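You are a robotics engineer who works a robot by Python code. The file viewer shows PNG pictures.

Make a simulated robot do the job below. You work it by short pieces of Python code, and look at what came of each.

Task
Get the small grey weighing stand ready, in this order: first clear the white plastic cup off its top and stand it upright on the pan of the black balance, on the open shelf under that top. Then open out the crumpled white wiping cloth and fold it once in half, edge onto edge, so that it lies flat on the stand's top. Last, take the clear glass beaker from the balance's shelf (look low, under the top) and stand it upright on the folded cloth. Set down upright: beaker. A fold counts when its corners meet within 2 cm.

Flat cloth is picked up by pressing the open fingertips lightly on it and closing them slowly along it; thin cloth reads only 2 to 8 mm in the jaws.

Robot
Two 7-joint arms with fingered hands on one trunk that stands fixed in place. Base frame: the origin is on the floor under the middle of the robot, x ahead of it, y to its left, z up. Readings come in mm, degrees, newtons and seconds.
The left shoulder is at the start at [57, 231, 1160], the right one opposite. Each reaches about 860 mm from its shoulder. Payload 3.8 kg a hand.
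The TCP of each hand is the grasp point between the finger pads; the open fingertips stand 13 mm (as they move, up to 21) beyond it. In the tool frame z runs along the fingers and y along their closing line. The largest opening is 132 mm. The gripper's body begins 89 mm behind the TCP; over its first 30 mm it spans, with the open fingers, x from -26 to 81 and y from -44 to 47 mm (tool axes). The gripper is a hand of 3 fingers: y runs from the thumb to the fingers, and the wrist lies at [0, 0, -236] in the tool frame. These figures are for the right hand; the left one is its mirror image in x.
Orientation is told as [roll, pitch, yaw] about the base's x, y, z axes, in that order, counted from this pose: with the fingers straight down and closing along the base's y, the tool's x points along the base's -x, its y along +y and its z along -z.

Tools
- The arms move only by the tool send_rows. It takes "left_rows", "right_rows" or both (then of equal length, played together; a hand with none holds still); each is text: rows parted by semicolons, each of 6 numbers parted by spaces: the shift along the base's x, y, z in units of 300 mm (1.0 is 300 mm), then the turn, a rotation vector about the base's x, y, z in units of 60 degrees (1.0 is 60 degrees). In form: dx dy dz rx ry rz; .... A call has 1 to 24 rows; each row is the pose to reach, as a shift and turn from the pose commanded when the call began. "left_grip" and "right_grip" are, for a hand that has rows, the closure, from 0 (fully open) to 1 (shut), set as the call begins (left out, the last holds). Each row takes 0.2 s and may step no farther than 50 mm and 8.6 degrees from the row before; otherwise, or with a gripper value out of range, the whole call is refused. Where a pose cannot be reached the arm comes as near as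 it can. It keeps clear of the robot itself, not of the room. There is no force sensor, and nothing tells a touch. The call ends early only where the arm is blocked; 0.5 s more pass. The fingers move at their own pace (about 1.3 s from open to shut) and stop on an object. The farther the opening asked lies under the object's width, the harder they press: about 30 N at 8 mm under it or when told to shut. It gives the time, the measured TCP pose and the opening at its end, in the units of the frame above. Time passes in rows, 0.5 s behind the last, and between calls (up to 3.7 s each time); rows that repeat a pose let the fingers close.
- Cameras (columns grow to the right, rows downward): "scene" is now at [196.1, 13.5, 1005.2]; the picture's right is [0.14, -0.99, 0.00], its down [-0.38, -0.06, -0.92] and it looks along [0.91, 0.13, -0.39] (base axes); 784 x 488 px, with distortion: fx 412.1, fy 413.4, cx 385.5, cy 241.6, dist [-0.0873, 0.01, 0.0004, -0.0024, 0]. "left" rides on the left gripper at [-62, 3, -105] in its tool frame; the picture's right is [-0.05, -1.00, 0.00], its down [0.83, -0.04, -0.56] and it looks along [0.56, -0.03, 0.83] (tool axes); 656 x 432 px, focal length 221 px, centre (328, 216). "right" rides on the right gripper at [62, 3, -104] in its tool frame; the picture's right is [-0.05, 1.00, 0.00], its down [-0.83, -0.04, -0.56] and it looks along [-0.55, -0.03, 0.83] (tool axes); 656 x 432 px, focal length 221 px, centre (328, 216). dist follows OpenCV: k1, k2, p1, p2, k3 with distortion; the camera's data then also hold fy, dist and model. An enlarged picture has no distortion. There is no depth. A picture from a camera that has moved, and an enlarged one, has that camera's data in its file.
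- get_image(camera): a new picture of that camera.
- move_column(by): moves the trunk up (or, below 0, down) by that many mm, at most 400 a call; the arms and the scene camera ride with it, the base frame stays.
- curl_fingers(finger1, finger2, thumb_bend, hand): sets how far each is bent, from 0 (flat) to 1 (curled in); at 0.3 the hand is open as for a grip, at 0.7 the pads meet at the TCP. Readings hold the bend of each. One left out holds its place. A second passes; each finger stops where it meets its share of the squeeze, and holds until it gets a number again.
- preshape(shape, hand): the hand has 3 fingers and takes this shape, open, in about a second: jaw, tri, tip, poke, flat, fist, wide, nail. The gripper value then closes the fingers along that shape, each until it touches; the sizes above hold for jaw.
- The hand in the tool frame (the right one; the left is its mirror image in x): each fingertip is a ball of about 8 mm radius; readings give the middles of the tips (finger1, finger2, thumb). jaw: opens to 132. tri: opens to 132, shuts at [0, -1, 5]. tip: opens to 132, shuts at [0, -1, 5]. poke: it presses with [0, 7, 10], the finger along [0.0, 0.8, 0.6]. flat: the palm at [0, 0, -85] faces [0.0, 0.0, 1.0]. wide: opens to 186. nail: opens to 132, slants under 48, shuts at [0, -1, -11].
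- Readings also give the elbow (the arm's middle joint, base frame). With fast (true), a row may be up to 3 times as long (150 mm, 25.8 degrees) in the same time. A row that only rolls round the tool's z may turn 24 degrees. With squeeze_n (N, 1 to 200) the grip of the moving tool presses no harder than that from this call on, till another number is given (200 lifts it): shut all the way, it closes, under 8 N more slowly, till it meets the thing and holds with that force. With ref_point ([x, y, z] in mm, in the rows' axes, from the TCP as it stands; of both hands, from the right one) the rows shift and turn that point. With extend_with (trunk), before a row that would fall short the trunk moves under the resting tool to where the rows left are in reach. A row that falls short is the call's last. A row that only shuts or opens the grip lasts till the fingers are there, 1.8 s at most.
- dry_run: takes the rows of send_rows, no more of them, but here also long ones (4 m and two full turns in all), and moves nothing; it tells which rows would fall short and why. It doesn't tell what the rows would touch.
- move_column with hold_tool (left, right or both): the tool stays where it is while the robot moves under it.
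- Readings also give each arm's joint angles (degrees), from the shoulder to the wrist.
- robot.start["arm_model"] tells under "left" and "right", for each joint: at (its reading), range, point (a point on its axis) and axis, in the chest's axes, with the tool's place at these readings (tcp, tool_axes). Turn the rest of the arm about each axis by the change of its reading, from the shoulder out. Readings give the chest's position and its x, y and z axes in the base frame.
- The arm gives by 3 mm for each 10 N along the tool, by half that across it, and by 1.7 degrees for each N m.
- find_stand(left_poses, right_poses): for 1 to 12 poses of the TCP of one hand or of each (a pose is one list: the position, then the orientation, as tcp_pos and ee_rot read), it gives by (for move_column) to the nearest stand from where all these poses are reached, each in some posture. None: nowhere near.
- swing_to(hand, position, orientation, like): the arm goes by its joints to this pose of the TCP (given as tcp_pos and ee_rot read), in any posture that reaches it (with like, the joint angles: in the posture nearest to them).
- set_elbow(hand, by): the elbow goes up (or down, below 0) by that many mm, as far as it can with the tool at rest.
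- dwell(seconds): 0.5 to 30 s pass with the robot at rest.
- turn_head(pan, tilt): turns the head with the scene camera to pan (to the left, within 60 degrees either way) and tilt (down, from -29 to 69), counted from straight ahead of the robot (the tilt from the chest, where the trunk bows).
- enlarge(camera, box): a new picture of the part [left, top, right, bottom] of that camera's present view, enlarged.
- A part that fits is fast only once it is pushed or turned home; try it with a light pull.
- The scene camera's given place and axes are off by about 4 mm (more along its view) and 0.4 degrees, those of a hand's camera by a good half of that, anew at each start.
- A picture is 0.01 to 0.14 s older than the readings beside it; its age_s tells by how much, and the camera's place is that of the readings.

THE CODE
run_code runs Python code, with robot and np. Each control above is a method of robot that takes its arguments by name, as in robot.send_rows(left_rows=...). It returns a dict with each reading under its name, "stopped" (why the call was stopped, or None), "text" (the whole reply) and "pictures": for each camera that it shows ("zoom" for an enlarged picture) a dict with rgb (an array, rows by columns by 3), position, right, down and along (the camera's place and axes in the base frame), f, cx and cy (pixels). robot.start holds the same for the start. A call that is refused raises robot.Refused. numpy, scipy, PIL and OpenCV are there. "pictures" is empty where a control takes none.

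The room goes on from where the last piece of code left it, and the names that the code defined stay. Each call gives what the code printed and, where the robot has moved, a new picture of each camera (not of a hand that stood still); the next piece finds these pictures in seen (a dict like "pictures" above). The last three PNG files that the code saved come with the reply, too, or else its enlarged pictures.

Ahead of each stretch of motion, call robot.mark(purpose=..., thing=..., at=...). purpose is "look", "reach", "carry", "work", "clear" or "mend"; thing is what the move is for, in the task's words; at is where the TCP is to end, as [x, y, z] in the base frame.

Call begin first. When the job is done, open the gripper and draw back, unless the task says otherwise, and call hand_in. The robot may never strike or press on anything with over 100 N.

Request:
begin()

```text
The code runs in /workdir/runs/start0.
time: 0.0
left_tcp_pos: [380.5, 219.0, 1306.2]
left_ee_rot: [-0.1, 0.0, 0.0]
left_grip_width: 132.0
left_shape: jaw
left_bend: [0.3, 0.3, 0.3]
left_fingertips: [[-12.0, 73.9, 5.2], [11.9, 73.6, 5.0], [-0.3, -74.9, 4.5]]
left_joint angles: [167.2, 71.2, -103.4, 83.9, -43.4, 115.2, -40.3]
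left_elbow: [198.3, 403.0, 1394.8]
right_tcp_pos: [400.4, -178.4, 1320.3]
right_ee_rot: [0.1, 0.0, -0.1]
right_grip_width: 132.2
right_shape: jaw
right_bend: [0.3, 0.3, 0.3]
right_fingertips: [[11.1, 74.5, 5.9], [-12.3, 74.5, 5.2], [-0.6, -75.2, 4.1]]
right_joint angles: [166.1, 62.8, -103.1, 75.1, -42.4, 115.2, 139.1]
right_elbow: [216.3, -360.5, 1410.4]
trunk travel left (down, up): [-428.0, 53.0]
chest position: [20.4, 0.2, 1132.6]
chest axes: [[0.9429, 0.0, -0.3331], [0.0, 1.0, 0.0], [0.3331, 0.0, 0.9429]]
head pan, tilt: [8.2, 22.6]
at 0 s; pictures: scene, right, left
```

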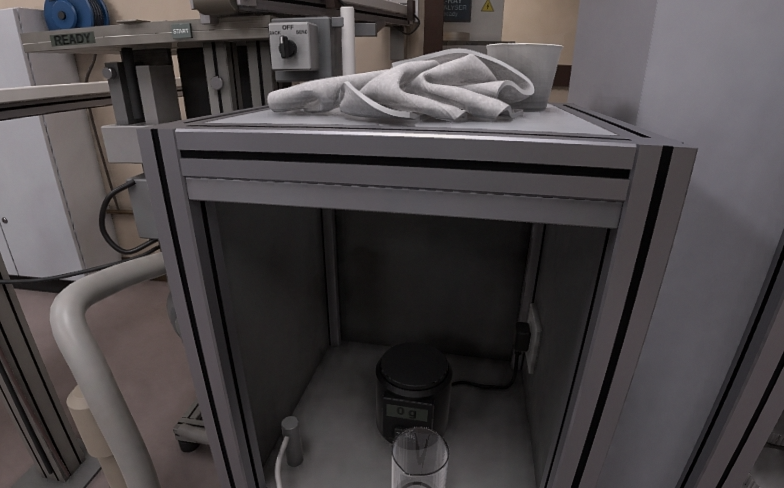

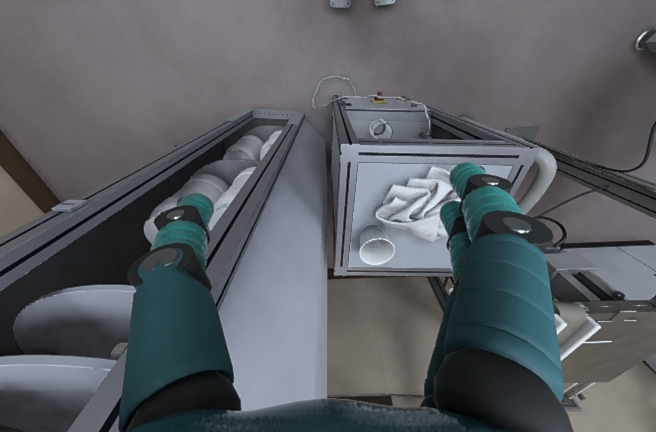

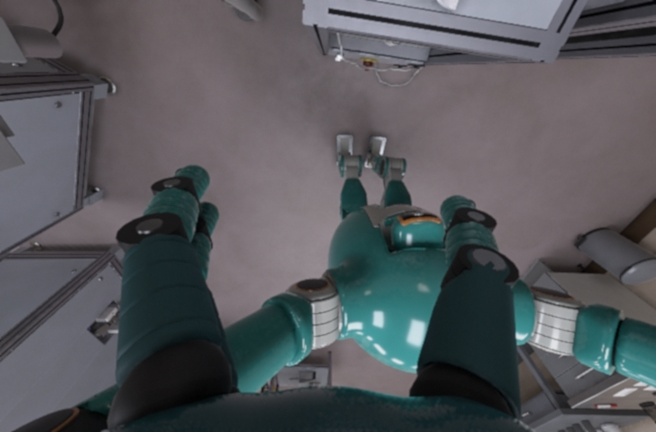

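```python
import json
s=robot.start
for k,v in s.items():
    if k not in('pictures','text'): print(k, v)
for c,p in s['pictures'].items():
    print(c,{k:(v if k!='rgb' else v.shape) for k,v in p.items()})
z1=robot.enlarge(camera='scene',box=[240,10,600,160])
z2=robot.enlarge(camera='right',box=[320,80,560,290])
z3=robot.enlarge(camera='scene',box=[260,300,560,488])
for z in (z1,z2,z3):
    print({k:(v if k!='rgb' else v.shape) for k,v in z['pictures']['zoom'].items()})
```

```text
stopped None
time 0.0
left_tcp_pos [380.5, 219.0, 1306.2]
left_ee_rot [-0.1, 0.0, 0.0]
left_grip_width 132.0
left_shape jaw
left_bend [0.3, 0.3, 0.3]
left_fingertips [[-12.0, 73.9, 5.2], [11.9, 73.6, 5.0], [-0.3, -74.9, 4.5]]
left_joint angles [167.2, 71.2, -103.4, 83.9, -43.4, 115.2, -40.3]
left_elbow [198.3, 403.0, 1394.8]
right_tcp_pos [400.4, -178.4, 1320.3]
right_ee_rot [0.1, 0.0, -0.1]
right_grip_width 132.2
right_shape jaw
right_bend [0.3, 0.3, 0.3]
right_fingertips [[11.1, 74.5, 5.9], [-12.3, 74.5, 5.2], [-0.6, -75.2, 4.1]]
right_joint angles [166.1, 62.8, -103.1, 75.1, -42.4, 115.2, 139.1]
right_elbow [216.3, -360.5, 1410.4]
trunk travel left (down, up) [-428.0, 53.0]
chest position [20.4, 0.2, 1132.6]
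chest axes [[0.9429, 0.0, -0.3331], [0.0, 1.0, 0.0], [0.3331, 0.0, 0.9429]]
head pan, tilt [8.2, 22.6]
arm_model {'left': {'at': [167.23, 71.24, -103.35, 83.92, -43.36, 115.16, -40.31], 'range': [[-66.0, 170.0], [-23.0, 147.0], [-147.0, 147.0], [2.0, 144.0], [-164.0, 164.0], [-115.0, 115.0], [-172.0, 172.0]], 'point': [[20.0, 173.9, 0.0], [24.5, 231.0, 38.5], [37.1, 289.4, 114.5], [78.1, 403.4, 307.2], [119.8, 357.9, 385.6], [202.9, 218.4, 506.3], [221.2, 218.3, 454.5]], 'axis': [[0.0, -0.9553, -0.2955], [-0.9753, -0.0653, 0.2111], [-0.1297, -0.6043, -0.7862], [0.9076, 0.2469, -0.3395], [-0.4108, 0.6893, -0.5968], [0.7194, 0.6472, 0.2523], [-0.3323, 0.0018, 0.9432]], 'slides': [False, False, False, False, False, False, False], 'tcp': [281.5, 218.0, 283.4], 'tool_axes': [[-0.9432, -0.0002, -0.3323], [0.0004, 1.0, -0.0017], [0.3323, -0.0018, -0.9432]]}, 'right': {'at': [166.07, 62.79, -103.09, 75.12, -42.44, 115.16, 139.06], 'range': [[-66.0, 170.0], [-23.0, 147.0], [-147.0, 147.0], [2.0, 144.0], [-164.0, 164.0], [-115.0, 115.0], [-172.0, 172.0]], 'point': [[20.0, -173.9, 0.0], [24.9, -231.0, 38.4], [41.2, -277.6, 121.6], [90.7, -361.7, 327.2], [132.3, -316.8, 405.9], [216.9, -178.6, 527.2], [235.2, -178.6, 475.4]], 'axis': [[0.0, -0.9553, 0.2955], [0.9706, -0.0712, -0.2301], [0.1685, -0.4819, 0.8599], [-0.9064, 0.2671, 0.3273], [0.4176, 0.6828, 0.5995], [-0.7117, 0.656, -0.2513], [0.3337, 0.0008, -0.9427]], 'slides': [False, False, False, False, False, False, False], 'tcp': [295.7, -178.4, 304.4], 'tool_axes': [[-0.9427, 0.001, -0.3337], [0.0006, 1.0, 0.0011], [0.3337, 0.0008, -0.9427]]}}
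scene {'position': array([ 196.1,   13.5, 1005.2]), 'right': array([ 0.1435, -0.9897,  0.    ]), 'down': array([-0.3811, -0.0553, -0.9229]), 'along': array([ 0.9133,  0.1324, -0.3851]), 'f': 412.1, 'cx': 385.5, 'cy': 241.6, 'fy': 413.4, 'dist': array([-0.0873,  0.01  ,  0.0004, -0.0024,  0.    ]), 'model': 'radial', 'age_s': 0.027, 'rgb': (488, 784, 3)}
right {'position': array([ 338. , -175.7, 1423.2]), 'right': array([5.270e-02, 9.986e-01, 6.000e-04]), 'down': array([ 0.8304, -0.0442,  0.5553]), 'along': array([ 0.5545, -0.0288, -0.8316]), 'f': 221.0, 'cx': 328.0, 'cy': 216.0, 'age_s': 0.035, 'rgb': (432, 656, 3)}
left {'position': array([ 444.4,  222.3, 1409.6]), 'right': array([ 0.0515, -0.9986,  0.0018]), 'down': array([-0.8302, -0.0418,  0.5557]), 'along': array([-0.555 , -0.0301, -0.8313]), 'f': 221.0, 'cx': 328.0, 'cy': 216.0, 'age_s': 0.05, 'rgb': (432, 656, 3)}
{'position': array([ 196.1,   13.5, 1005.2]), 'right': array([ 0.1435, -0.9897,  0.    ]), 'down': array([-0.3811, -0.0553, -0.9229]), 'along': array([ 0.9133,  0.1324, -0.3851]), 'f': 852.9, 'cx': 312.0, 'cy': 581.9, 'age_s': 0.027, 'rgb': (488, 784, 3)}
{'position': array([ 338. , -175.7, 1423.2]), 'right': array([5.270e-02, 9.986e-01, 6.000e-04]), 'down': array([ 0.8304, -0.0442,  0.5553]), 'along': array([ 0.5545, -0.0288, -0.8316]), 'f': 454.7, 'cx': 97.6, 'cy': 279.8, 'age_s': 0.035, 'rgb': (432, 656, 3)}
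{'position': array([ 196.1,   13.5, 1005.2]), 'right': array([ 0.1435, -0.9897,  0.    ]), 'down': array([-0.3811, -0.0553, -0.9229]), 'along': array([ 0.9133,  0.1324, -0.3851]), 'f': 1005.8, 'cx': 325.6, 'cy': -142.4, 'age_s': 0.027, 'rgb': (488, 784, 3)}
at 0 s; pictures: 002_zoom.png, 003_zoom.png, 004_zoom.png
```

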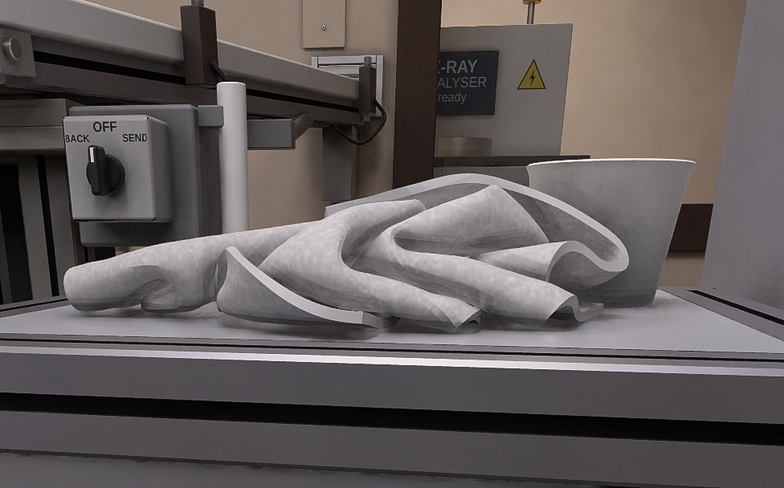

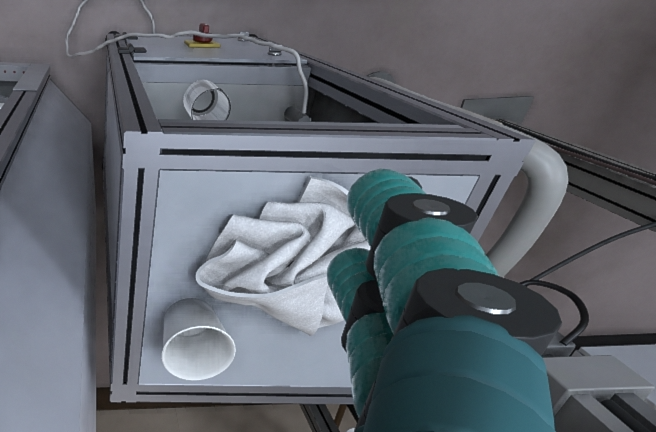

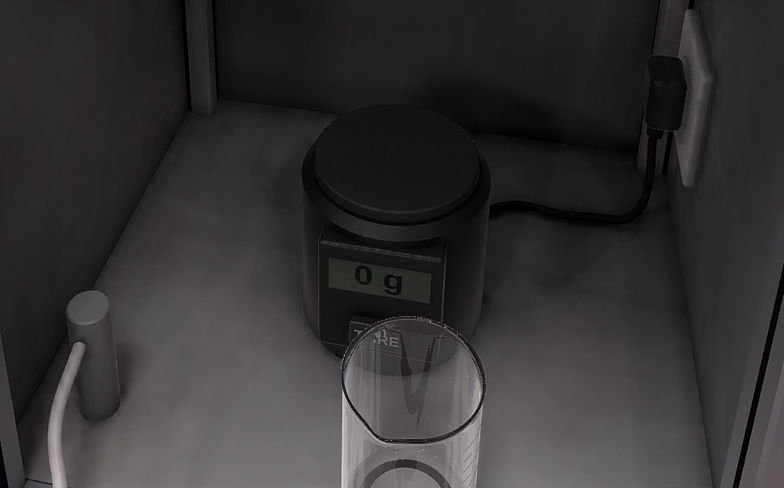

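```python
import cv2, numpy as np
from scipy.spatial.transform import Rotation as Rot
from PIL import Image, ImageDraw
np.set_printoptions(precision=1,suppress=True,linewidth=150)
def Kof(c): return np.array([[c['f'],0,c['cx']],[0,c.get('fy',c['f']),c['cy']],[0,0,1.]])
def ray(c,u,v):
    if 'dist' in c and c['dist'] is not None:
        x,y=cv2.undistortPointsIter(np.array([[[u,v]]],float),Kof(c),np.array(c['dist'],float),None,None,(3,100,1e-9))[0,0]
    else:
        x=(u-c['cx'])/c['f']; y=(v-c['cy'])/c.get('fy',c['f'])
    d=x*np.array(c['right'])+y*np.array(c['down'])+np.array(c['along'])
    return np.array(c['position'],float),d/np.linalg.norm(d)
def proj(c,P):
    P=np.atleast_2d(np.array(P,float))-np.array(c['position'])
    Q=np.c_[P@c['right'],P@c['down'],P@c['along']]
    d=np.array(c['dist'],float) if c.get('dist') is not None else np.zeros(5)
    return cv2.projectPoints(Q,np.zeros(3),np.zeros(3),Kof(c),d)[0][:,0,:]
def onz(c,u,v,z):
    o,d=ray(c,u,v); return o+d*(z-o[2])/d[2]
def onplane(c,u,v,p0,n):
    o,d=ray(c,u,v); n=np.array(n,float); return o+d*((np.array(p0)-o)@n)/(d@n)
def tri(*obs):
    A=np.zeros((3,3));b=np.zeros(3);rs=[]
    for c,u,v in obs:
        o,d=ray(c,u,v);M=np.eye(3)-np.outer(d,d);A+=M;b+=M@o;rs.append((o,M))
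    P=np.linalg.solve(A,b)
    return P,[round(float(np.linalg.norm(M@(P-o))),1) for o,M in rs]
S0=s['pictures']['scene'];R0=s['pictures']['right'];L0=s['pictures']['left']
Z1=z1['pictures']['zoom'];Z2=z2['pictures']['zoom'];Z3=z3['pictures']['zoom']
print('front right',tri((S0,697,148),(Z2,124,132)))
print('front left',tri((S0,140,125),(Z2,535,140)))
print('inner FR',tri((S0,617,135),(Z2,159,170)))
print('cup rim',tri((Z1,611,161),(Z2,199,353)))
print('beaker rim',tri((Z3,413,380),(Z2,207,101)))
print('post top',tri((Z3,88,305),(Z2,297,112)))
def save(c,name,scale=1,gamma=1):
    im=(255*(c['rgb']/255.)**gamma).astype(np.uint8)
    im=cv2.resize(im,None,fx=scale,fy=scale,interpolation=cv2.INTER_CUBIC)
    Image.fromarray(im).save(name)
save(S0,'a.png',2,0.6)
```

```text
front right (array([ 471.1, -152. ,  964.2]), [4.7, 4.7])
front left (array([496.6, 255.6, 967.8]), [1.3, 1.3])
inner FR (array([ 512. , -115.6,  964.1]), [5.0, 5.0])
cup rim (array([ 706.3,  -73.6, 1034.9]), [4.3, 4.3])
beaker rim (array([529.5,  12.6, 603.2]), [9.8, 9.8])
post top (array([554.3, 174.9, 599.8]), [11.6, 11.6])
at 0 s; pictures: a.png
```

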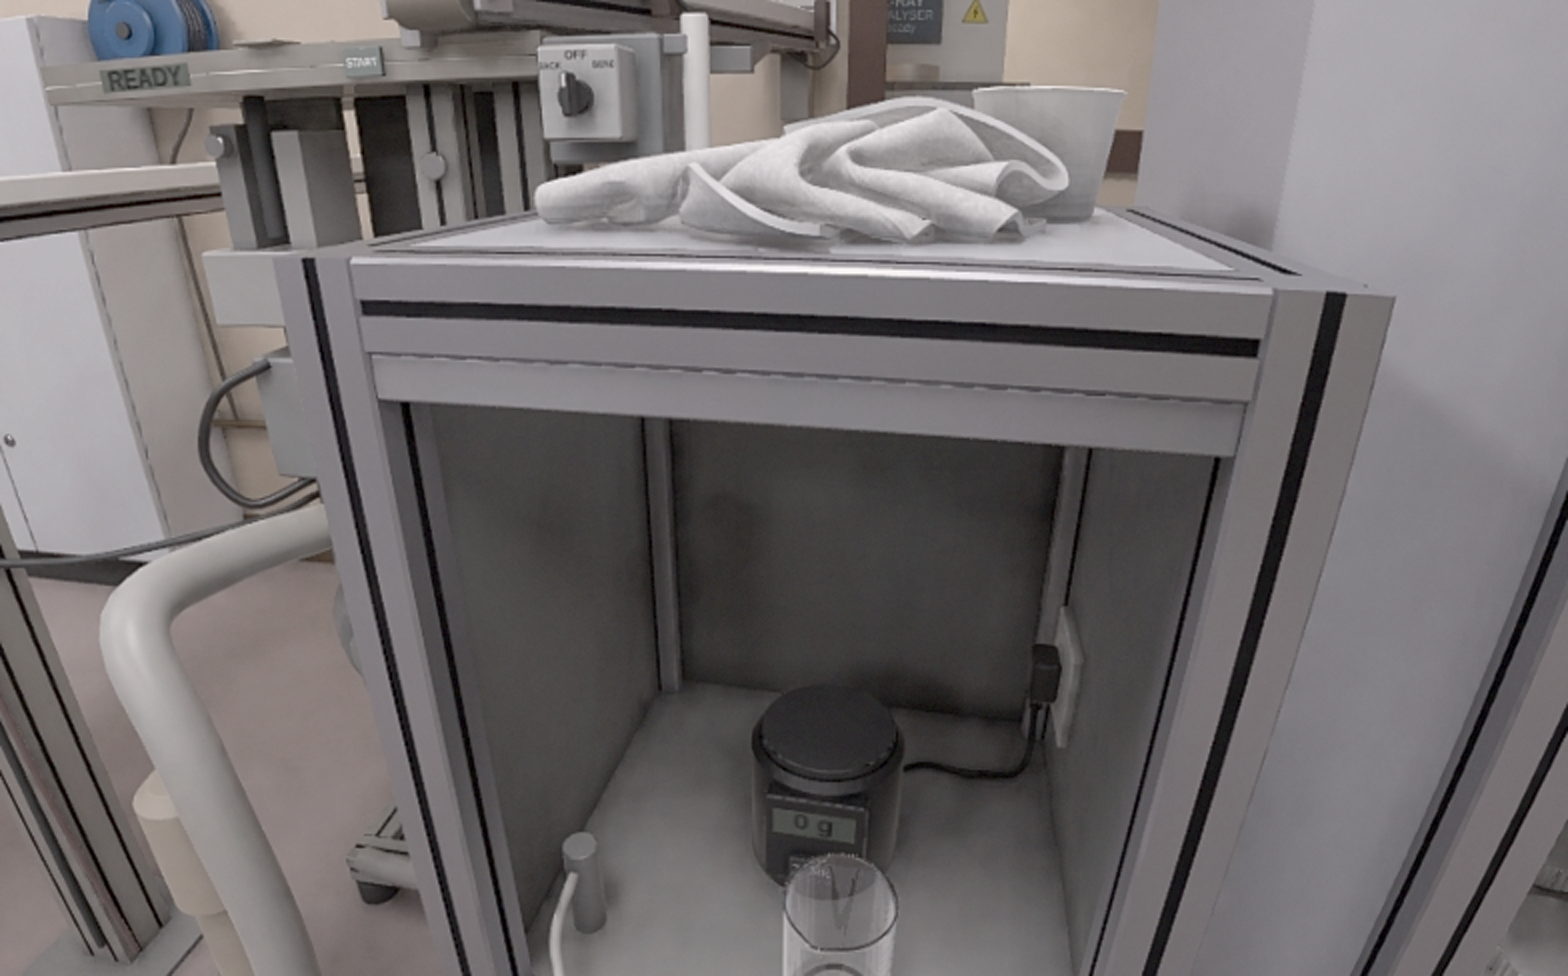

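```python
robot.mark(purpose='look',thing="balance's shelf",at=[560,20,560])
r=robot.turn_head(pan=5,tilt=45)
print(r['text'])
S1=robot.get_image(camera='scene')['pictures']['scene']
print({k:v for k,v in S1.items() if k!='rgb'})
save(S1,'a.png',2,0.6)
```

```text
time: 1.3
left_tcp_pos: [380.5, 219.0, 1306.2]
left_ee_rot: [-0.1, 0.0, 0.0]
left_grip_width: 132.0
left_shape: jaw
left_bend: [0.3, 0.3, 0.3]
left_fingertips: [[-12.0, 73.9, 5.2], [11.9, 73.6, 5.0], [-0.3, -74.9, 4.5]]
left_joint angles: [167.2, 71.2, -103.4, 83.9, -43.4, 115.2, -40.3]
left_elbow: [198.3, 403.0, 1394.8]
right_tcp_pos: [400.4, -178.4, 1320.3]
right_ee_rot: [0.2, 0.0, -0.1]
right_grip_width: 132.2
right_shape: jaw
right_bend: [0.3, 0.3, 0.3]
right_fingertips: [[11.1, 74.5, 5.9], [-12.3, 74.5, 5.2], [-0.6, -75.2, 4.1]]
right_joint angles: [166.1, 62.8, -103.1, 75.1, -42.4, 115.2, 139.1]
right_elbow: [216.3, -360.5, 1410.4]
trunk travel left (down, up): [-428.0, 53.0]
chest position: [20.4, 0.2, 1132.6]
chest axes: [[0.9429, 0.0, -0.3331], [0.0, 1.0, 0.0], [0.3331, 0.0, 0.9429]]
head pan, tilt: [5.1, 45.0]
{'position': array([185.1,   7.3, 970.5]), 'right': array([ 0.1, -1. ,  0. ]), 'down': array([-0.7, -0.1, -0.7]), 'along': array([ 0.7,  0.1, -0.7]), 'f': 412.1, 'cx': 385.5, 'cy': 241.6, 'fy': 413.4, 'dist': array([-0.1,  0. ,  0. , -0. ,  0. ]), 'model': 'radial', 'age_s': 0.049}
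at 1 s; pictures: scene, a.png
```

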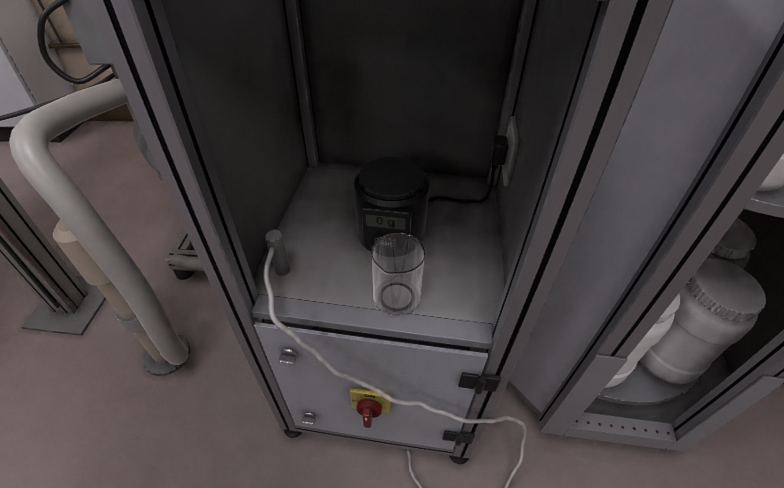

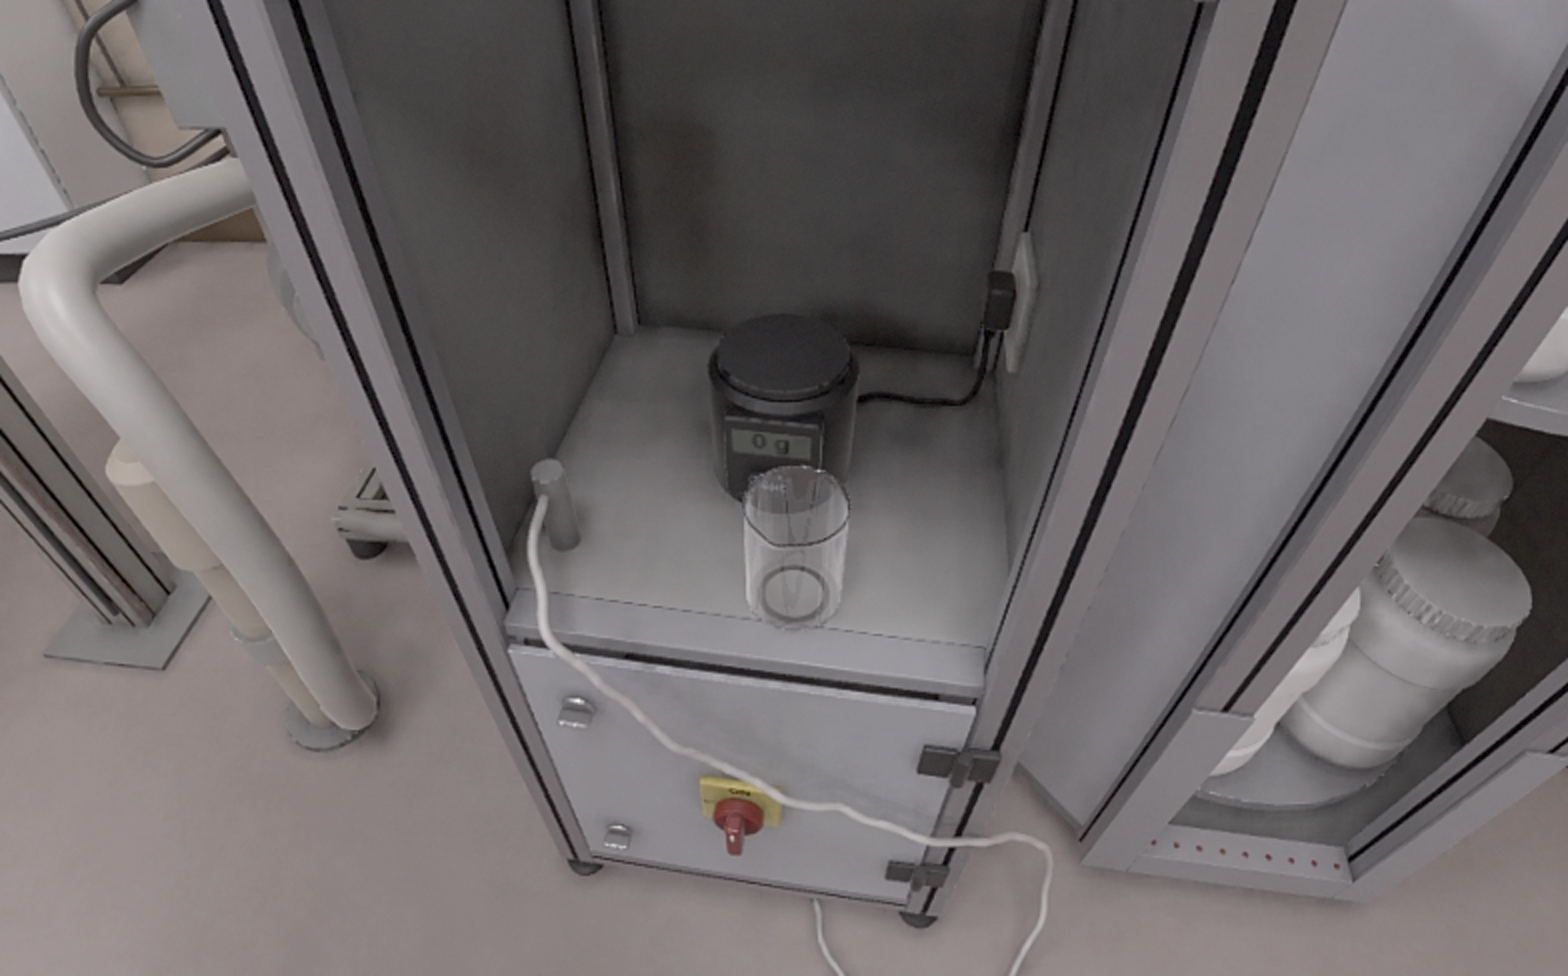

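```python
Z4=robot.enlarge(camera='scene',box=[310,140,490,330])['pictures']['zoom']
Z5=robot.enlarge(camera='scene',box=[230,200,540,393])['pictures']['zoom']
Z6=robot.enlarge(camera='right',box=[330,85,450,164])['pictures']['zoom']
for z,n in((Z4,'a'),(Z5,'b'),(Z6,'c')):
    save(z,n+'.png',1.5,0.6); print(z['rgb'].shape,z['f'],z['cx'],z['cy'])
```

```text
(488, 784, 3) 1050.4 353.7 261.3
(488, 784, 3) 1017.1 391.8 105.0
(432, 656, 3) 1208.3 -10.9 716.2
at 1 s; pictures: a.png, b.png, c.png
```

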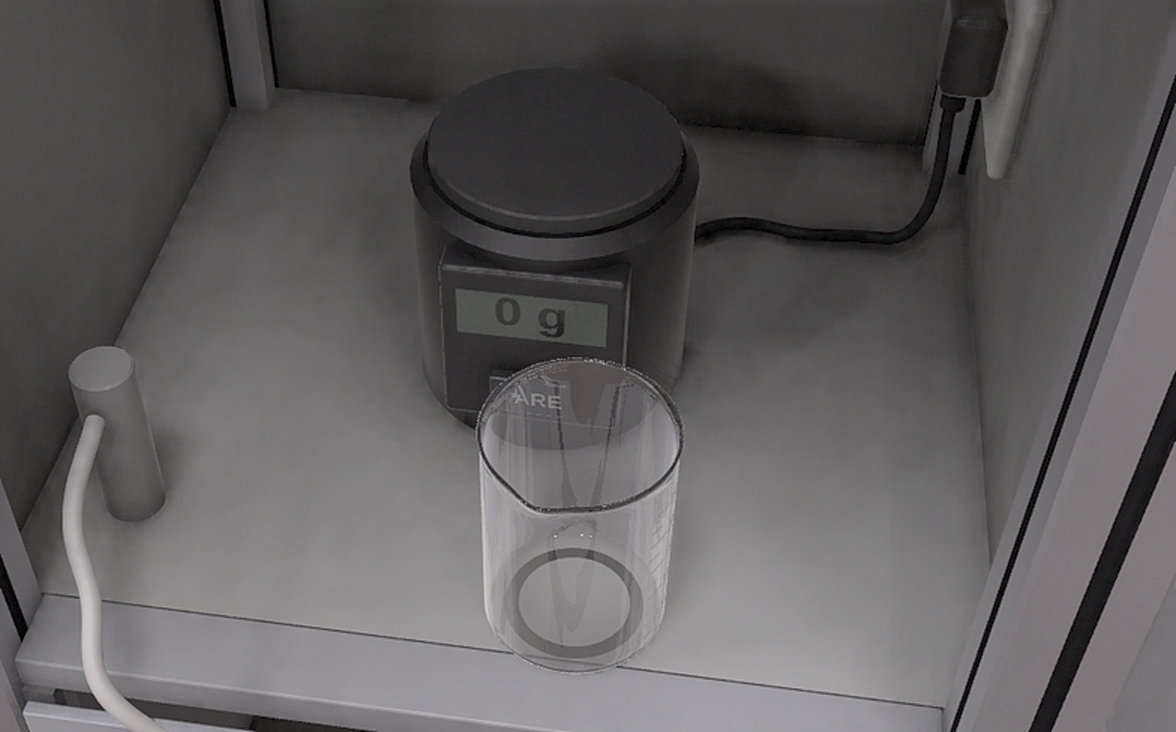

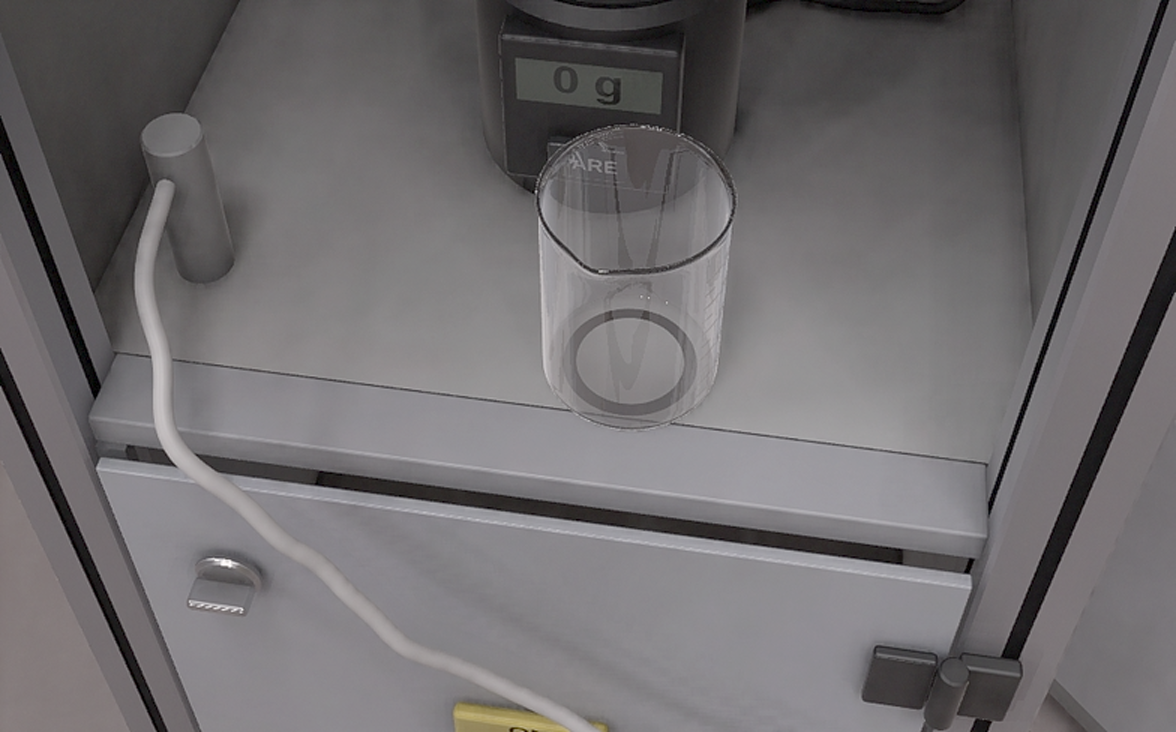

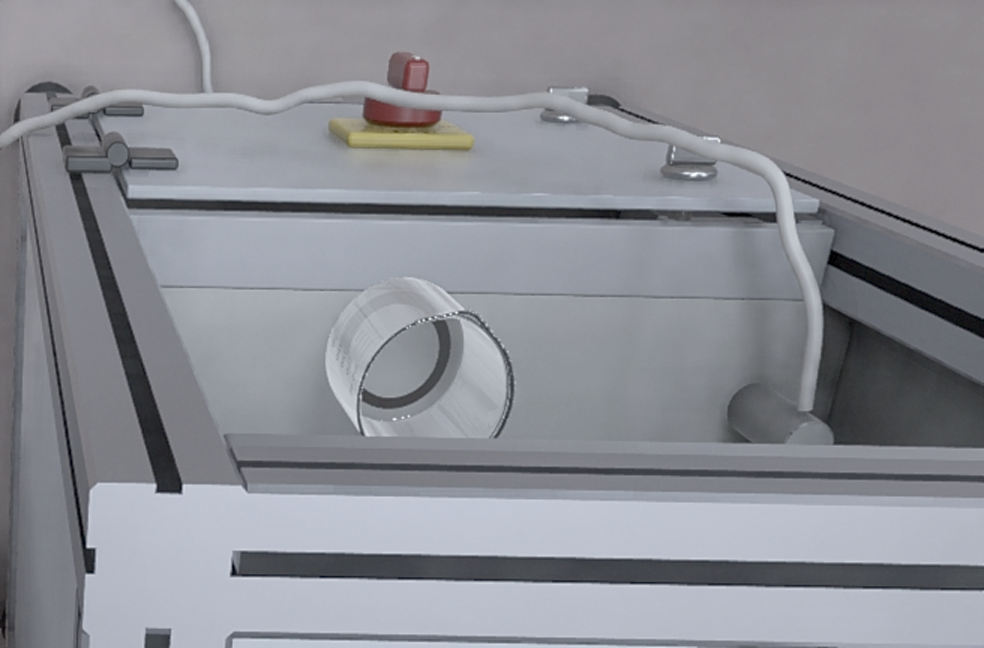

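```python
def T(*obs,s=1.5): return tri(*[(c,(u+.5)/s-.5,(v+.5)/s-.5) for c,u,v in obs])
print('post base',T((Z5,205,262),(Z6,750,408)))
print('post top',T((Z5,172,134),(Z6,810,438)))
print('beaker base',T((Z5,633,362),(Z6,398,355)))
print('beaker rim',T((Z5,637,197),(Z6,436,385)))
print('door TL',T((Z5,99,459),(Z6,818,200)))
print('door TR',T((Z5,971,575),(Z6,127,185)))
print('yellow',T((Z5,455,705),(Z6,473,143)))
for z in (510,520,530,540):
    print(z,[onz(Z4,u/1.5,v/1.5,z) for u,v in [(230,108),(965,175),(44,594),(945,708),(574,603),(490,603),(665,603)]])
print('pan',tri((Z4,556/1.5,142/1.5),(Z3,397,158)))
```

```text
post base (array([580.9, 195.4, 497.7]), [4.6, 4.6])
post top (array([574.5, 192.5, 577.4]), [3.7, 3.7])
beaker base (array([548.5,  19.2, 493.3]), [3.1, 3.1])
beaker rim (array([539.4,  17.6, 595.2]), [5.0, 5.0])
door TL (array([489.2, 212.5, 490.1]), [4.1, 4.1])
door TR (array([ 470.4, -108.9,  482.9]), [6.7, 6.7])
yellow (array([478.3,  86.7, 332.3]), [5.1, 5.1])
510 [array([832.6, 217.1, 510. ]), array([ 809.2, -146.4,  510. ]), array([524. , 216.4, 510. ]), array([ 503.4, -107.7,  510. ]), array([537.1,  22.7, 510. ]), array([534.4,  53.2, 510. ]), array([540.1, -10.4, 510. ])]
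520 [array([818.6, 212.5, 520. ]), array([ 795.7, -143.1,  520. ]), array([516.7, 211.9, 520. ]), array([ 496.5, -105.2,  520. ]), array([529.5,  22.3, 520. ]), array([526.8,  52.2, 520. ]), array([532.3, -10. , 520. ])]
530 [array([804.5, 208. , 530. ]), array([ 782.1, -139.8,  530. ]), array([509.3, 207.3, 530. ]), array([ 489.6, -102.7,  530. ]), array([521.8,  22. , 530. ]), array([519.2,  51.2, 530. ]), array([524.6,  -9.6, 530. ])]
540 [array([790.5, 203.4, 540. ]), array([ 768.6, -136.4,  540. ]), array([502. , 202.8, 540. ]), array([ 482.7, -100.2,  540. ]), array([514.2,  21.7, 540. ]), array([511.6,  50.2, 540. ]), array([516.9,  -9.2, 540. ])]
pan (array([674.2,  40.8, 614.9]), [0.3, 0.3])
at 1 s; pictures: none, as the robot has not moved
```

```python
print('cab floor',[onz(S1,u/2,v/2,0) for u,v in [(1085,862),(1365,900),(1015,770)]])
print('cab floor R0',[onz(R0,u,v,0) for u,v in [(305,112),(252,110),(326,140)]])
print('feet',[onz(S1,u/2,v/2,0) for u,v in [(585,866),(918,918)]])
print('rail foot',[onz(S1,u/2,v/2,0) for u,v in [(333,712)]])
Z7=robot.enlarge(camera='right',box=[340,155,500,275])['pictures']['zoom']
Z8=robot.enlarge(camera='right',box=[345,215,415,275])['pictures']['zoom']
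Z9=robot.enlarge(camera='left',box=[290,0,610,100])['pictures']['zoom']
for z,n in((Z7,'a'),(Z8,'b'),(Z9,'c')):
    save(z,n+'.png',1.5,1.0); print(z['rgb'].shape,z['f'],z['cx'],z['cy'])
```

```text
cab floor [array([ 563.2, -328.5,    0. ]), array([ 532.3, -658.7,    0. ]), array([ 674.2, -257.2,    0. ])]
cab floor R0 [array([ 544. , -321.4,    0. ]), array([ 517. , -630.6,    0. ]), array([ 711.6, -207.2,    0. ])]
feet [array([512.2, 251.5,   0. ]), array([ 488.1, -130.6,    0. ])]
rail foot [array([672.1, 636.6,   0. ])]
(432, 656, 3) 795.7 -3.2 219.6
(432, 656, 3) 1591.4 -46.4 7.2
(432, 656, 3) 453.1 77.9 442.8
at 1 s; pictures: a.png, b.png, c.png
```

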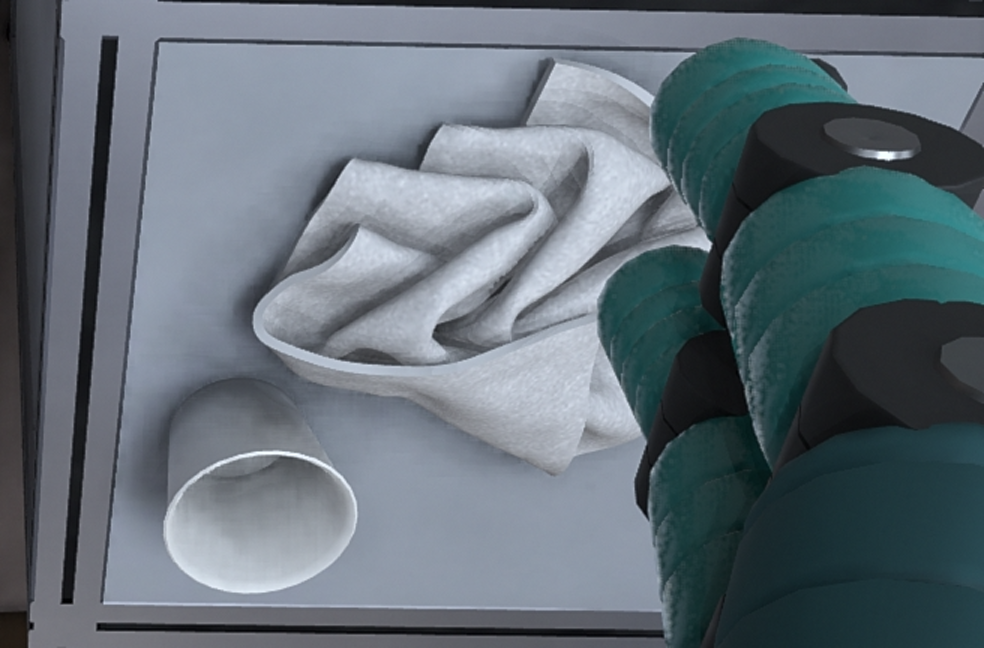

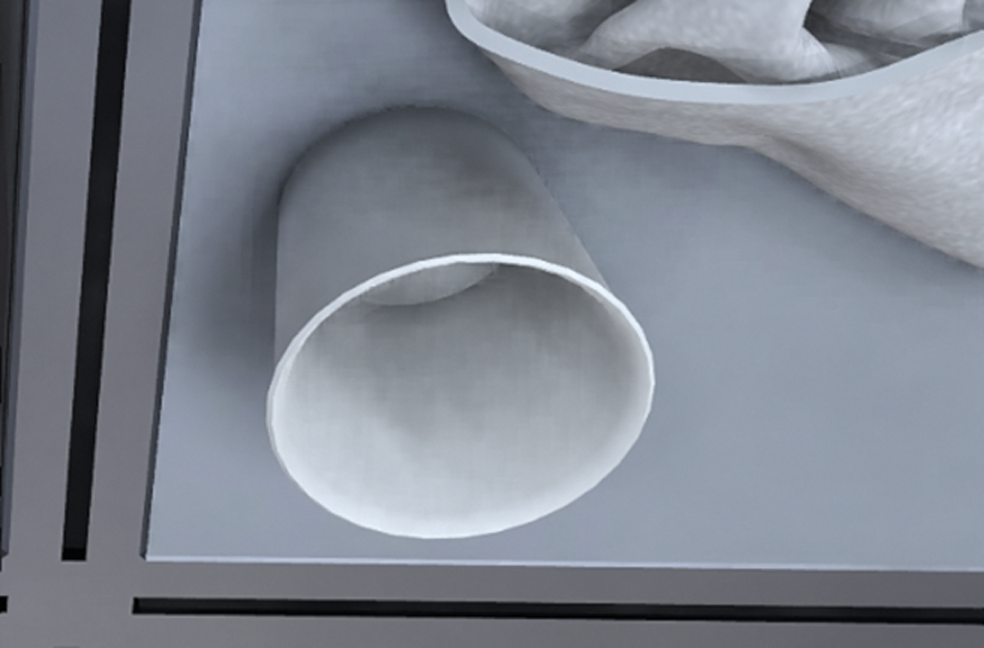

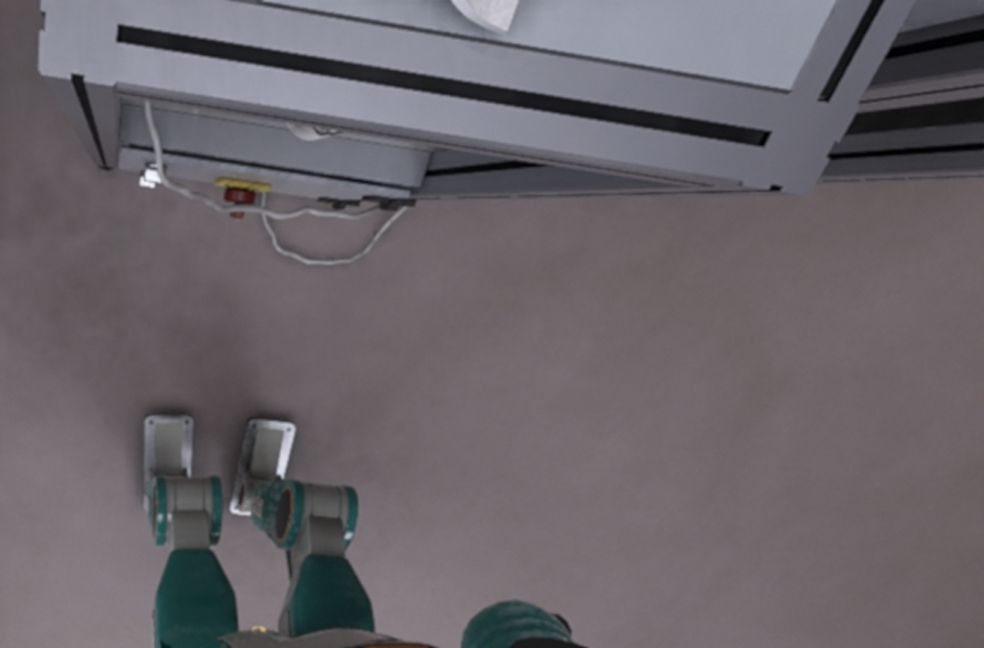

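```python
from scipy.optimize import least_squares
def px(u,v,s=1.5): return ((u+.5)/s-.5,(v+.5)/s-.5)
OFF={'scene':np.zeros(6),'left':np.zeros(6),'right':np.zeros(6)}
for c in (S0,S1,Z1,Z3,Z4,Z5): c['cam']='scene'
for c in (R0,Z2,Z6,Z7,Z8): c['cam']='right'
for c in (L0,Z9): c['cam']='left'
def cor(c,off=None):
    o=(off or OFF)[c['cam']]
    M=np.c_[c['right'],c['down'],c['along']].astype(float)
    U,_,Vt=np.linalg.svd(M);M=U@Vt
    M2=M@Rot.from_rotvec(np.radians(o[3:])).as_matrix()
    d=dict(c);d['position']=np.array(c['position'])+M@o[:3];d['right'],d['down'],d['along']=M2.T
    return d
Z10=robot.enlarge(camera='scene',box=[330,360,530,484])['pictures']['zoom'];Z10['cam']='scene'
Z11=robot.enlarge(camera='left',box=[325,35,435,100])['pictures']['zoom'];Z11['cam']='left'
Z12=robot.enlarge(camera='right',box=[460,125,550,185])['pictures']['zoom'];Z12['cam']='right'
for z,n in((Z10,'a'),(Z11,'b'),(Z12,'c')):
    save(z,n+'.png',1.5,.8)
```

```text
at 1 s; pictures: a.png, b.png, c.png
```

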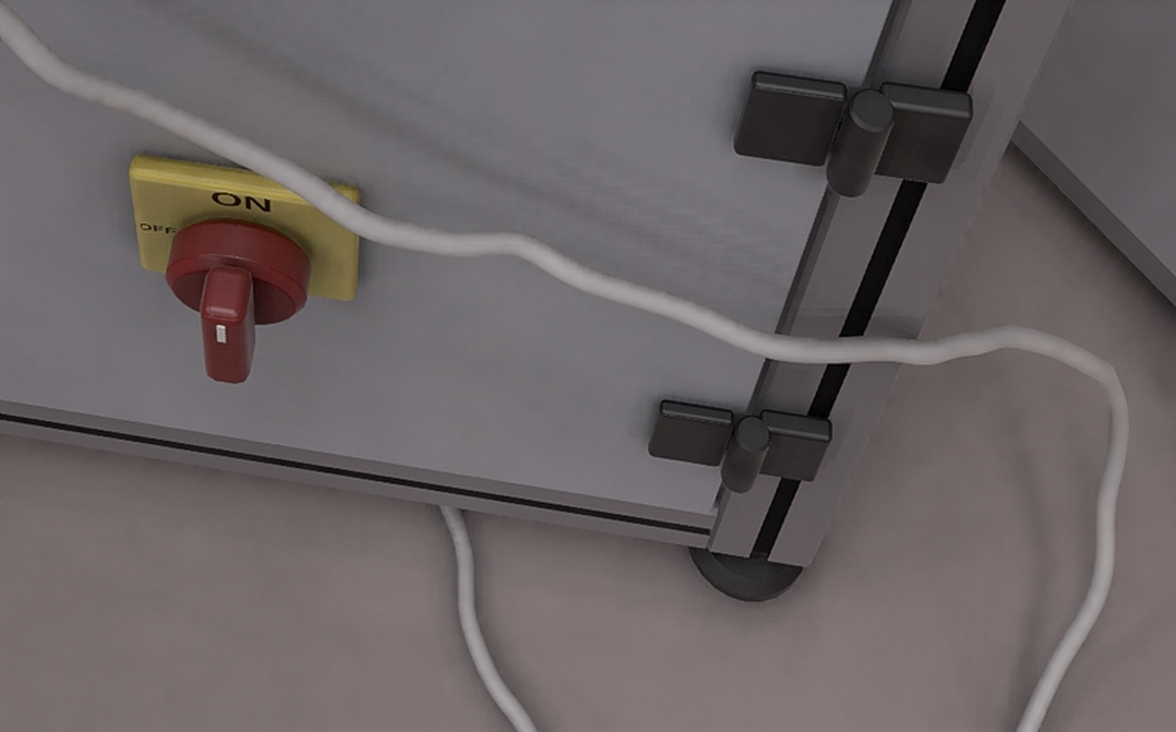

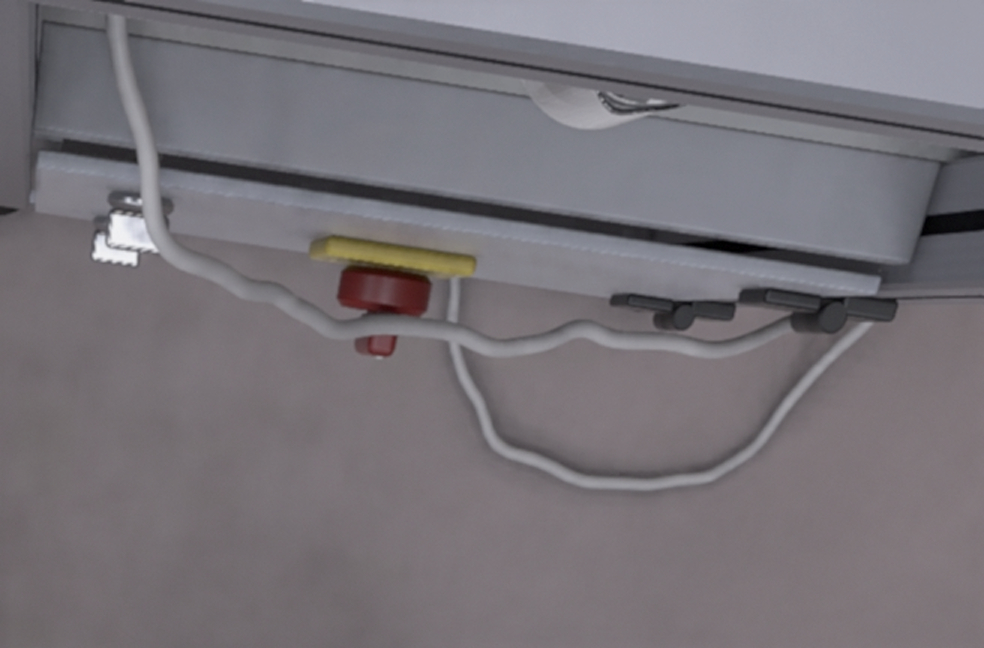

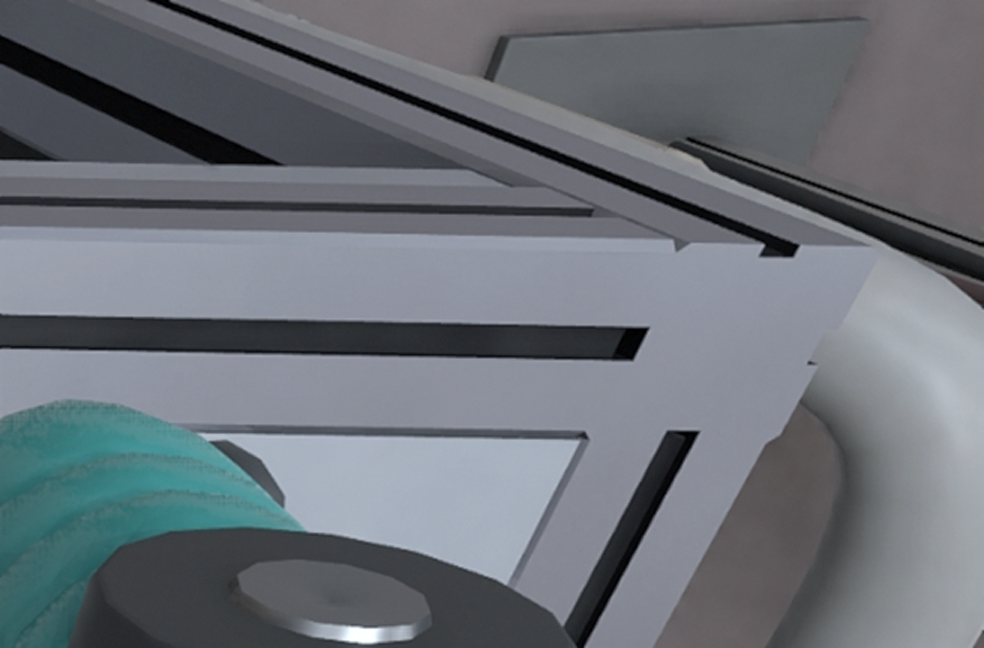

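```python
def O(c,u,v,s=1.5): return (c,*px(u,v,s))
PTS={
'FRo':[O(Z9,810,192),O(Z6,90,485),O(S0,1395,297,2)],
'FLo':[O(Z9,40,75),O(Z12,875,246),O(S0,275,258,2)],
'gR':[O(Z9,768,138),O(Z6,234,564)],
'gL':[O(Z9,118,34),O(Z12,642,344)],
'iFR':[O(Z9,792,90),O(Z7,159,40),O(S0,1232,270,2)],
'iFL':[O(Z12,585,434),O(S0,408,246,2)],
'hinge':[O(Z10,871,108),O(Z11,832,316),O(Z6,118,153)],
'yTL':[O(Z10,136,160),O(Z11,328,245),O(Z6,472,142)],
'yTR':[O(Z10,358,190),O(Z11,474,266),O(Z6,348,140)],
'dTL':[O(Z5,99,461),O(Z11,40,160),O(Z6,818,203)],
'dTR':[O(Z5,971,580),O(Z11,879,284),O(Z6,127,190)],
'post':[O(Z5,172,134),O(Z6,810,438),O(Z3,88,305,1)],
'pl1':[O(S1,47,655,2),O(Z12,866,20)],
'pl2':[O(S1,163,669,2),O(Z12,501,37)],
'bb':[O(Z5,633,362),O(Z6,398,355)],
'pan':[O(Z4,556,142),O(Z3,397,158,1)],
}
TOPS=['FRo','FLo','gR','gL','iFR','iFL']
ZC={'pl1':(8,5),'pl2':(8,5)}
def BA(verbose=True):
    names=list(PTS); cams=['scene','left','right']
    x0=np.r_[np.zeros(18),965,np.concatenate([tri(*PTS[n])[0] for n in names])]
    sig={'scene':np.array([3,3,5,.3,.3,.3]),'left':np.array([1.8,1.8,3,.2,.2,.2]),'right':np.array([1.8,1.8,3,.2,.2,.2])}
    def f(x):
        off={c:x[6*i:6*i+6] for i,c in enumerate(cams)};r=[off[c]/sig[c] for c in cams]
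        for i,n in enumerate(names):
            P=x[19+3*i:22+3*i]
            for c,u,v in PTS[n]:
                sg=max(1.0,c['f']*0.0016)
                r.append((proj(cor(c,off),P)[0]-[u,v])/sg)
            if n in TOPS: r.append([(P[2]-x[18])/.7])
            if n in ZC: r.append([(P[2]-ZC[n][0])/ZC[n][1]])
        return np.concatenate(r)
    sol=least_squares(f,x0,loss='soft_l1',f_scale=2)
    x=sol.x
    for i,c in enumerate(cams): OFF[c]=x[6*i:6*i+6]
    W={n:x[19+3*i:22+3*i] for i,n in enumerate(names)}
    if verbose:
        print('cost',sol.cost,'top',x[18]); print({c:np.round(o,2).tolist() for c,o in OFF.items()})
        for n in names: print(n,W[n],[round(float(np.linalg.norm(proj(cor(c),W[n])[0]-[u,v])/c['f']*1000),1) for c,u,v in PTS[n]])
    return W,x[18]
W,ZT=BA()
```

```text
cost 9.85375549063745 top 964.4025740869403
{'scene': [1.54, 2.33, -4.7, 0.01, 0.25, 0.08], 'left': [0.69, -0.31, -1.76, -0.2, -0.12, 0.08], 'right': [1.47, 0.31, -0.81, -0.2, 0.19, -0.09]}
FRo [ 470.3 -153.   964.2] [1.8, 0.2, 1.0]
FLo [498.6 261.8 964.2] [1.8, 0.5, 1.1]
gR [ 492.  -116.2  964.3] [0.5, 0.4]
gL [515.6 224.3 964.6] [0.8, 0.9]
iFR [ 511.3 -116.   964.7] [1.7, 1.1, 2.9]
iFL [534.4 221.4 964.4] [0.0, 0.1]
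hinge [ 463.7 -111.5  424.4] [0.1, 0.2, 0.1]
yTL [480.6  87.2 323.4] [0.2, 0.1, 0.2]
yTR [476.3  20.3 324.5] [0.4, 0.6, 0.6]
dTL [495.8 219.1 475.1] [0.9, 1.3, 0.6]
dTR [ 473.8 -110.2  473.8] [0.3, 0.4, 0.5]
post [578.4 195.3 572. ] [0.2, 0.2, 0.3]
pl1 [ 702.5 1100.4    8.1] [1.1, 0.4]
pl2 [701.4 899.7   8.8] [2.8, 1.1]
bb [550.8  18.7 488.6] [1.6, 2.8]
pan [645.4  34.7 634.3] [0.3, 0.3]
at 1 s; pictures: none, as the robot has not moved
```

```python
def fitcirc(obs,z=None,x0=(600,0,600,35)):
    # obs: list of (cam,[(u,v)...],scale)
    def f(x):
        zz=z if z is not None else x[2]; r=[]
        for c,pts,sc in obs:
            cc=cor(c)
            for u,v in pts:
                t=np.linspace(0,2*np.pi,721)
                Q=proj(cc,np.c_[x[0]+x[3]*np.cos(t),x[1]+x[3]*np.sin(t),np.full_like(t,zz)])
                p=np.array(px(u,v,sc));d=np.linalg.norm(Q-p,axis=1);i=int(d.argmin());i=min(max(i,1),719)
                tt=Q[i+1]-Q[i-1];n=np.array([tt[1],-tt[0]])/np.linalg.norm(tt)
                r.append((p-Q[i])@n/cc['f']*500)
        r.append((x[2]-zz)*1)
        return np.array(r)
    so=least_squares(f,np.array(x0,float),diff_step=1e-4)
    return so.x,np.round(np.sqrt(np.mean(so.fun**2)),2)
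print('cup rim',fitcirc([(Z8,[(268,412),(654,378),(480,254),(440,538),(330,305),(590,283),(600,480),(320,503)],1.5),(Z1,[(611,158),(527,164),(695,163)],1)],x0=(706,-74,1035,42)))
print('cup base',fitcirc([(Z8,[(420,106),(330,136),(283,190),(490,125),(370,115)],1.5)],z=963.5,x0=(706,-74,964,30)))
print('beaker rim',fitcirc([(Z4,[(479,438),(683,432),(580,358),(640,496),(510,383),(650,378)],1.5),(Z6,[(359,410),(513,380),(490,325),(385,345)],1.5)],x0=(548,18,590,35)))
print('beaker base',fitcirc([(Z4,[(574,548),(574,659),(506,603),(643,603)],1.5),(Z6,[(450,345),(395,409),(435,385)],1.5)],x0=(548,18,490,25)))
for z in (488,492,496):
    print('bal base',z,fitcirc([(Z4,[(424,365),(440,405),(470,428),(680,375),(560,450),(620,436)],1.5)],z=z,x0=(700,40,z,55)))
for z in (580,590,600,610):
    print('pan',z,fitcirc([(Z4,[(429,145),(683,145),(556,68),(556,217),(470,198),(645,196),(470,90),(645,92)],1.5)],z=z,x0=(700,40,z,50)))
for n,(u,v) in {'iBR':(103,603),'iFR':(159,40),'oBR':(28,645)}.items(): print(n,onz(cor(Z7),*px(u,v),ZT))
print('shelf corners',[onz(cor(Z4),*px(u,v),491) for u,v in [(230,108),(965,175),(44,594),(945,708),(278,88),(922,145)]])
print('shelf front',tri(O(cor(Z5),116,352),O(cor(Z11),42,20)),tri(O(cor(Z5),987,463),O(cor(Z11),940,160)))
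```

```text
cup rim (array([ 709.2,  -74.7, 1035.3,   42.2]), np.float64(0.25))
cup base (array([712.5, -74.3, 963.5,  31.4]), np.float64(0.18))
beaker rim (array([546.1,  18.4, 589. ,  34.2]), np.float64(0.49))
beaker base (array([550.6,  19.1, 489.1,  26.5]), np.float64(0.2))
bal base 488 (array([687.3,  37.7, 488. ,  57.3]), np.float64(0.18))
bal base 492 (array([683.1,  37.4, 492. ,  56.9]), np.float64(0.18))
bal base 496 (array([678.9,  37.2, 496. ,  56.4]), np.float64(0.18))
pan 580 (array([722.1,  39.9, 580. ,  52.8]), np.float64(0.31))
pan 590 (array([708.3,  39. , 590. ,  51.4]), np.float64(0.31))
pan 600 (array([694.5,  38.1, 600. ,  50.1]), np.float64(0.31))
pan 610 (array([680.7,  37.2, 610. ,  48.7]), np.float64(0.31))
iBR [ 830.5 -138.4  964.4]
iFR [ 511.  -116.3  964.4]
oBR [ 862.1 -180.7  964.4]
shelf corners [array([857.7, 220.8, 491. ]), array([ 832.8, -159. ,  491. ]), array([535.3, 221.3, 491. ]), array([ 512.9, -117.2,  491. ]), array([878.1, 199.2, 491. ]), array([ 856.5, -139.8,  491. ])]
shelf front (array([535.2, 220.5, 492.5]), [0.8, 0.8]) (array([ 512. , -115.8,  492.3]), [0.3, 0.3])
at 1 s; pictures: none, as the robot has not moved
```

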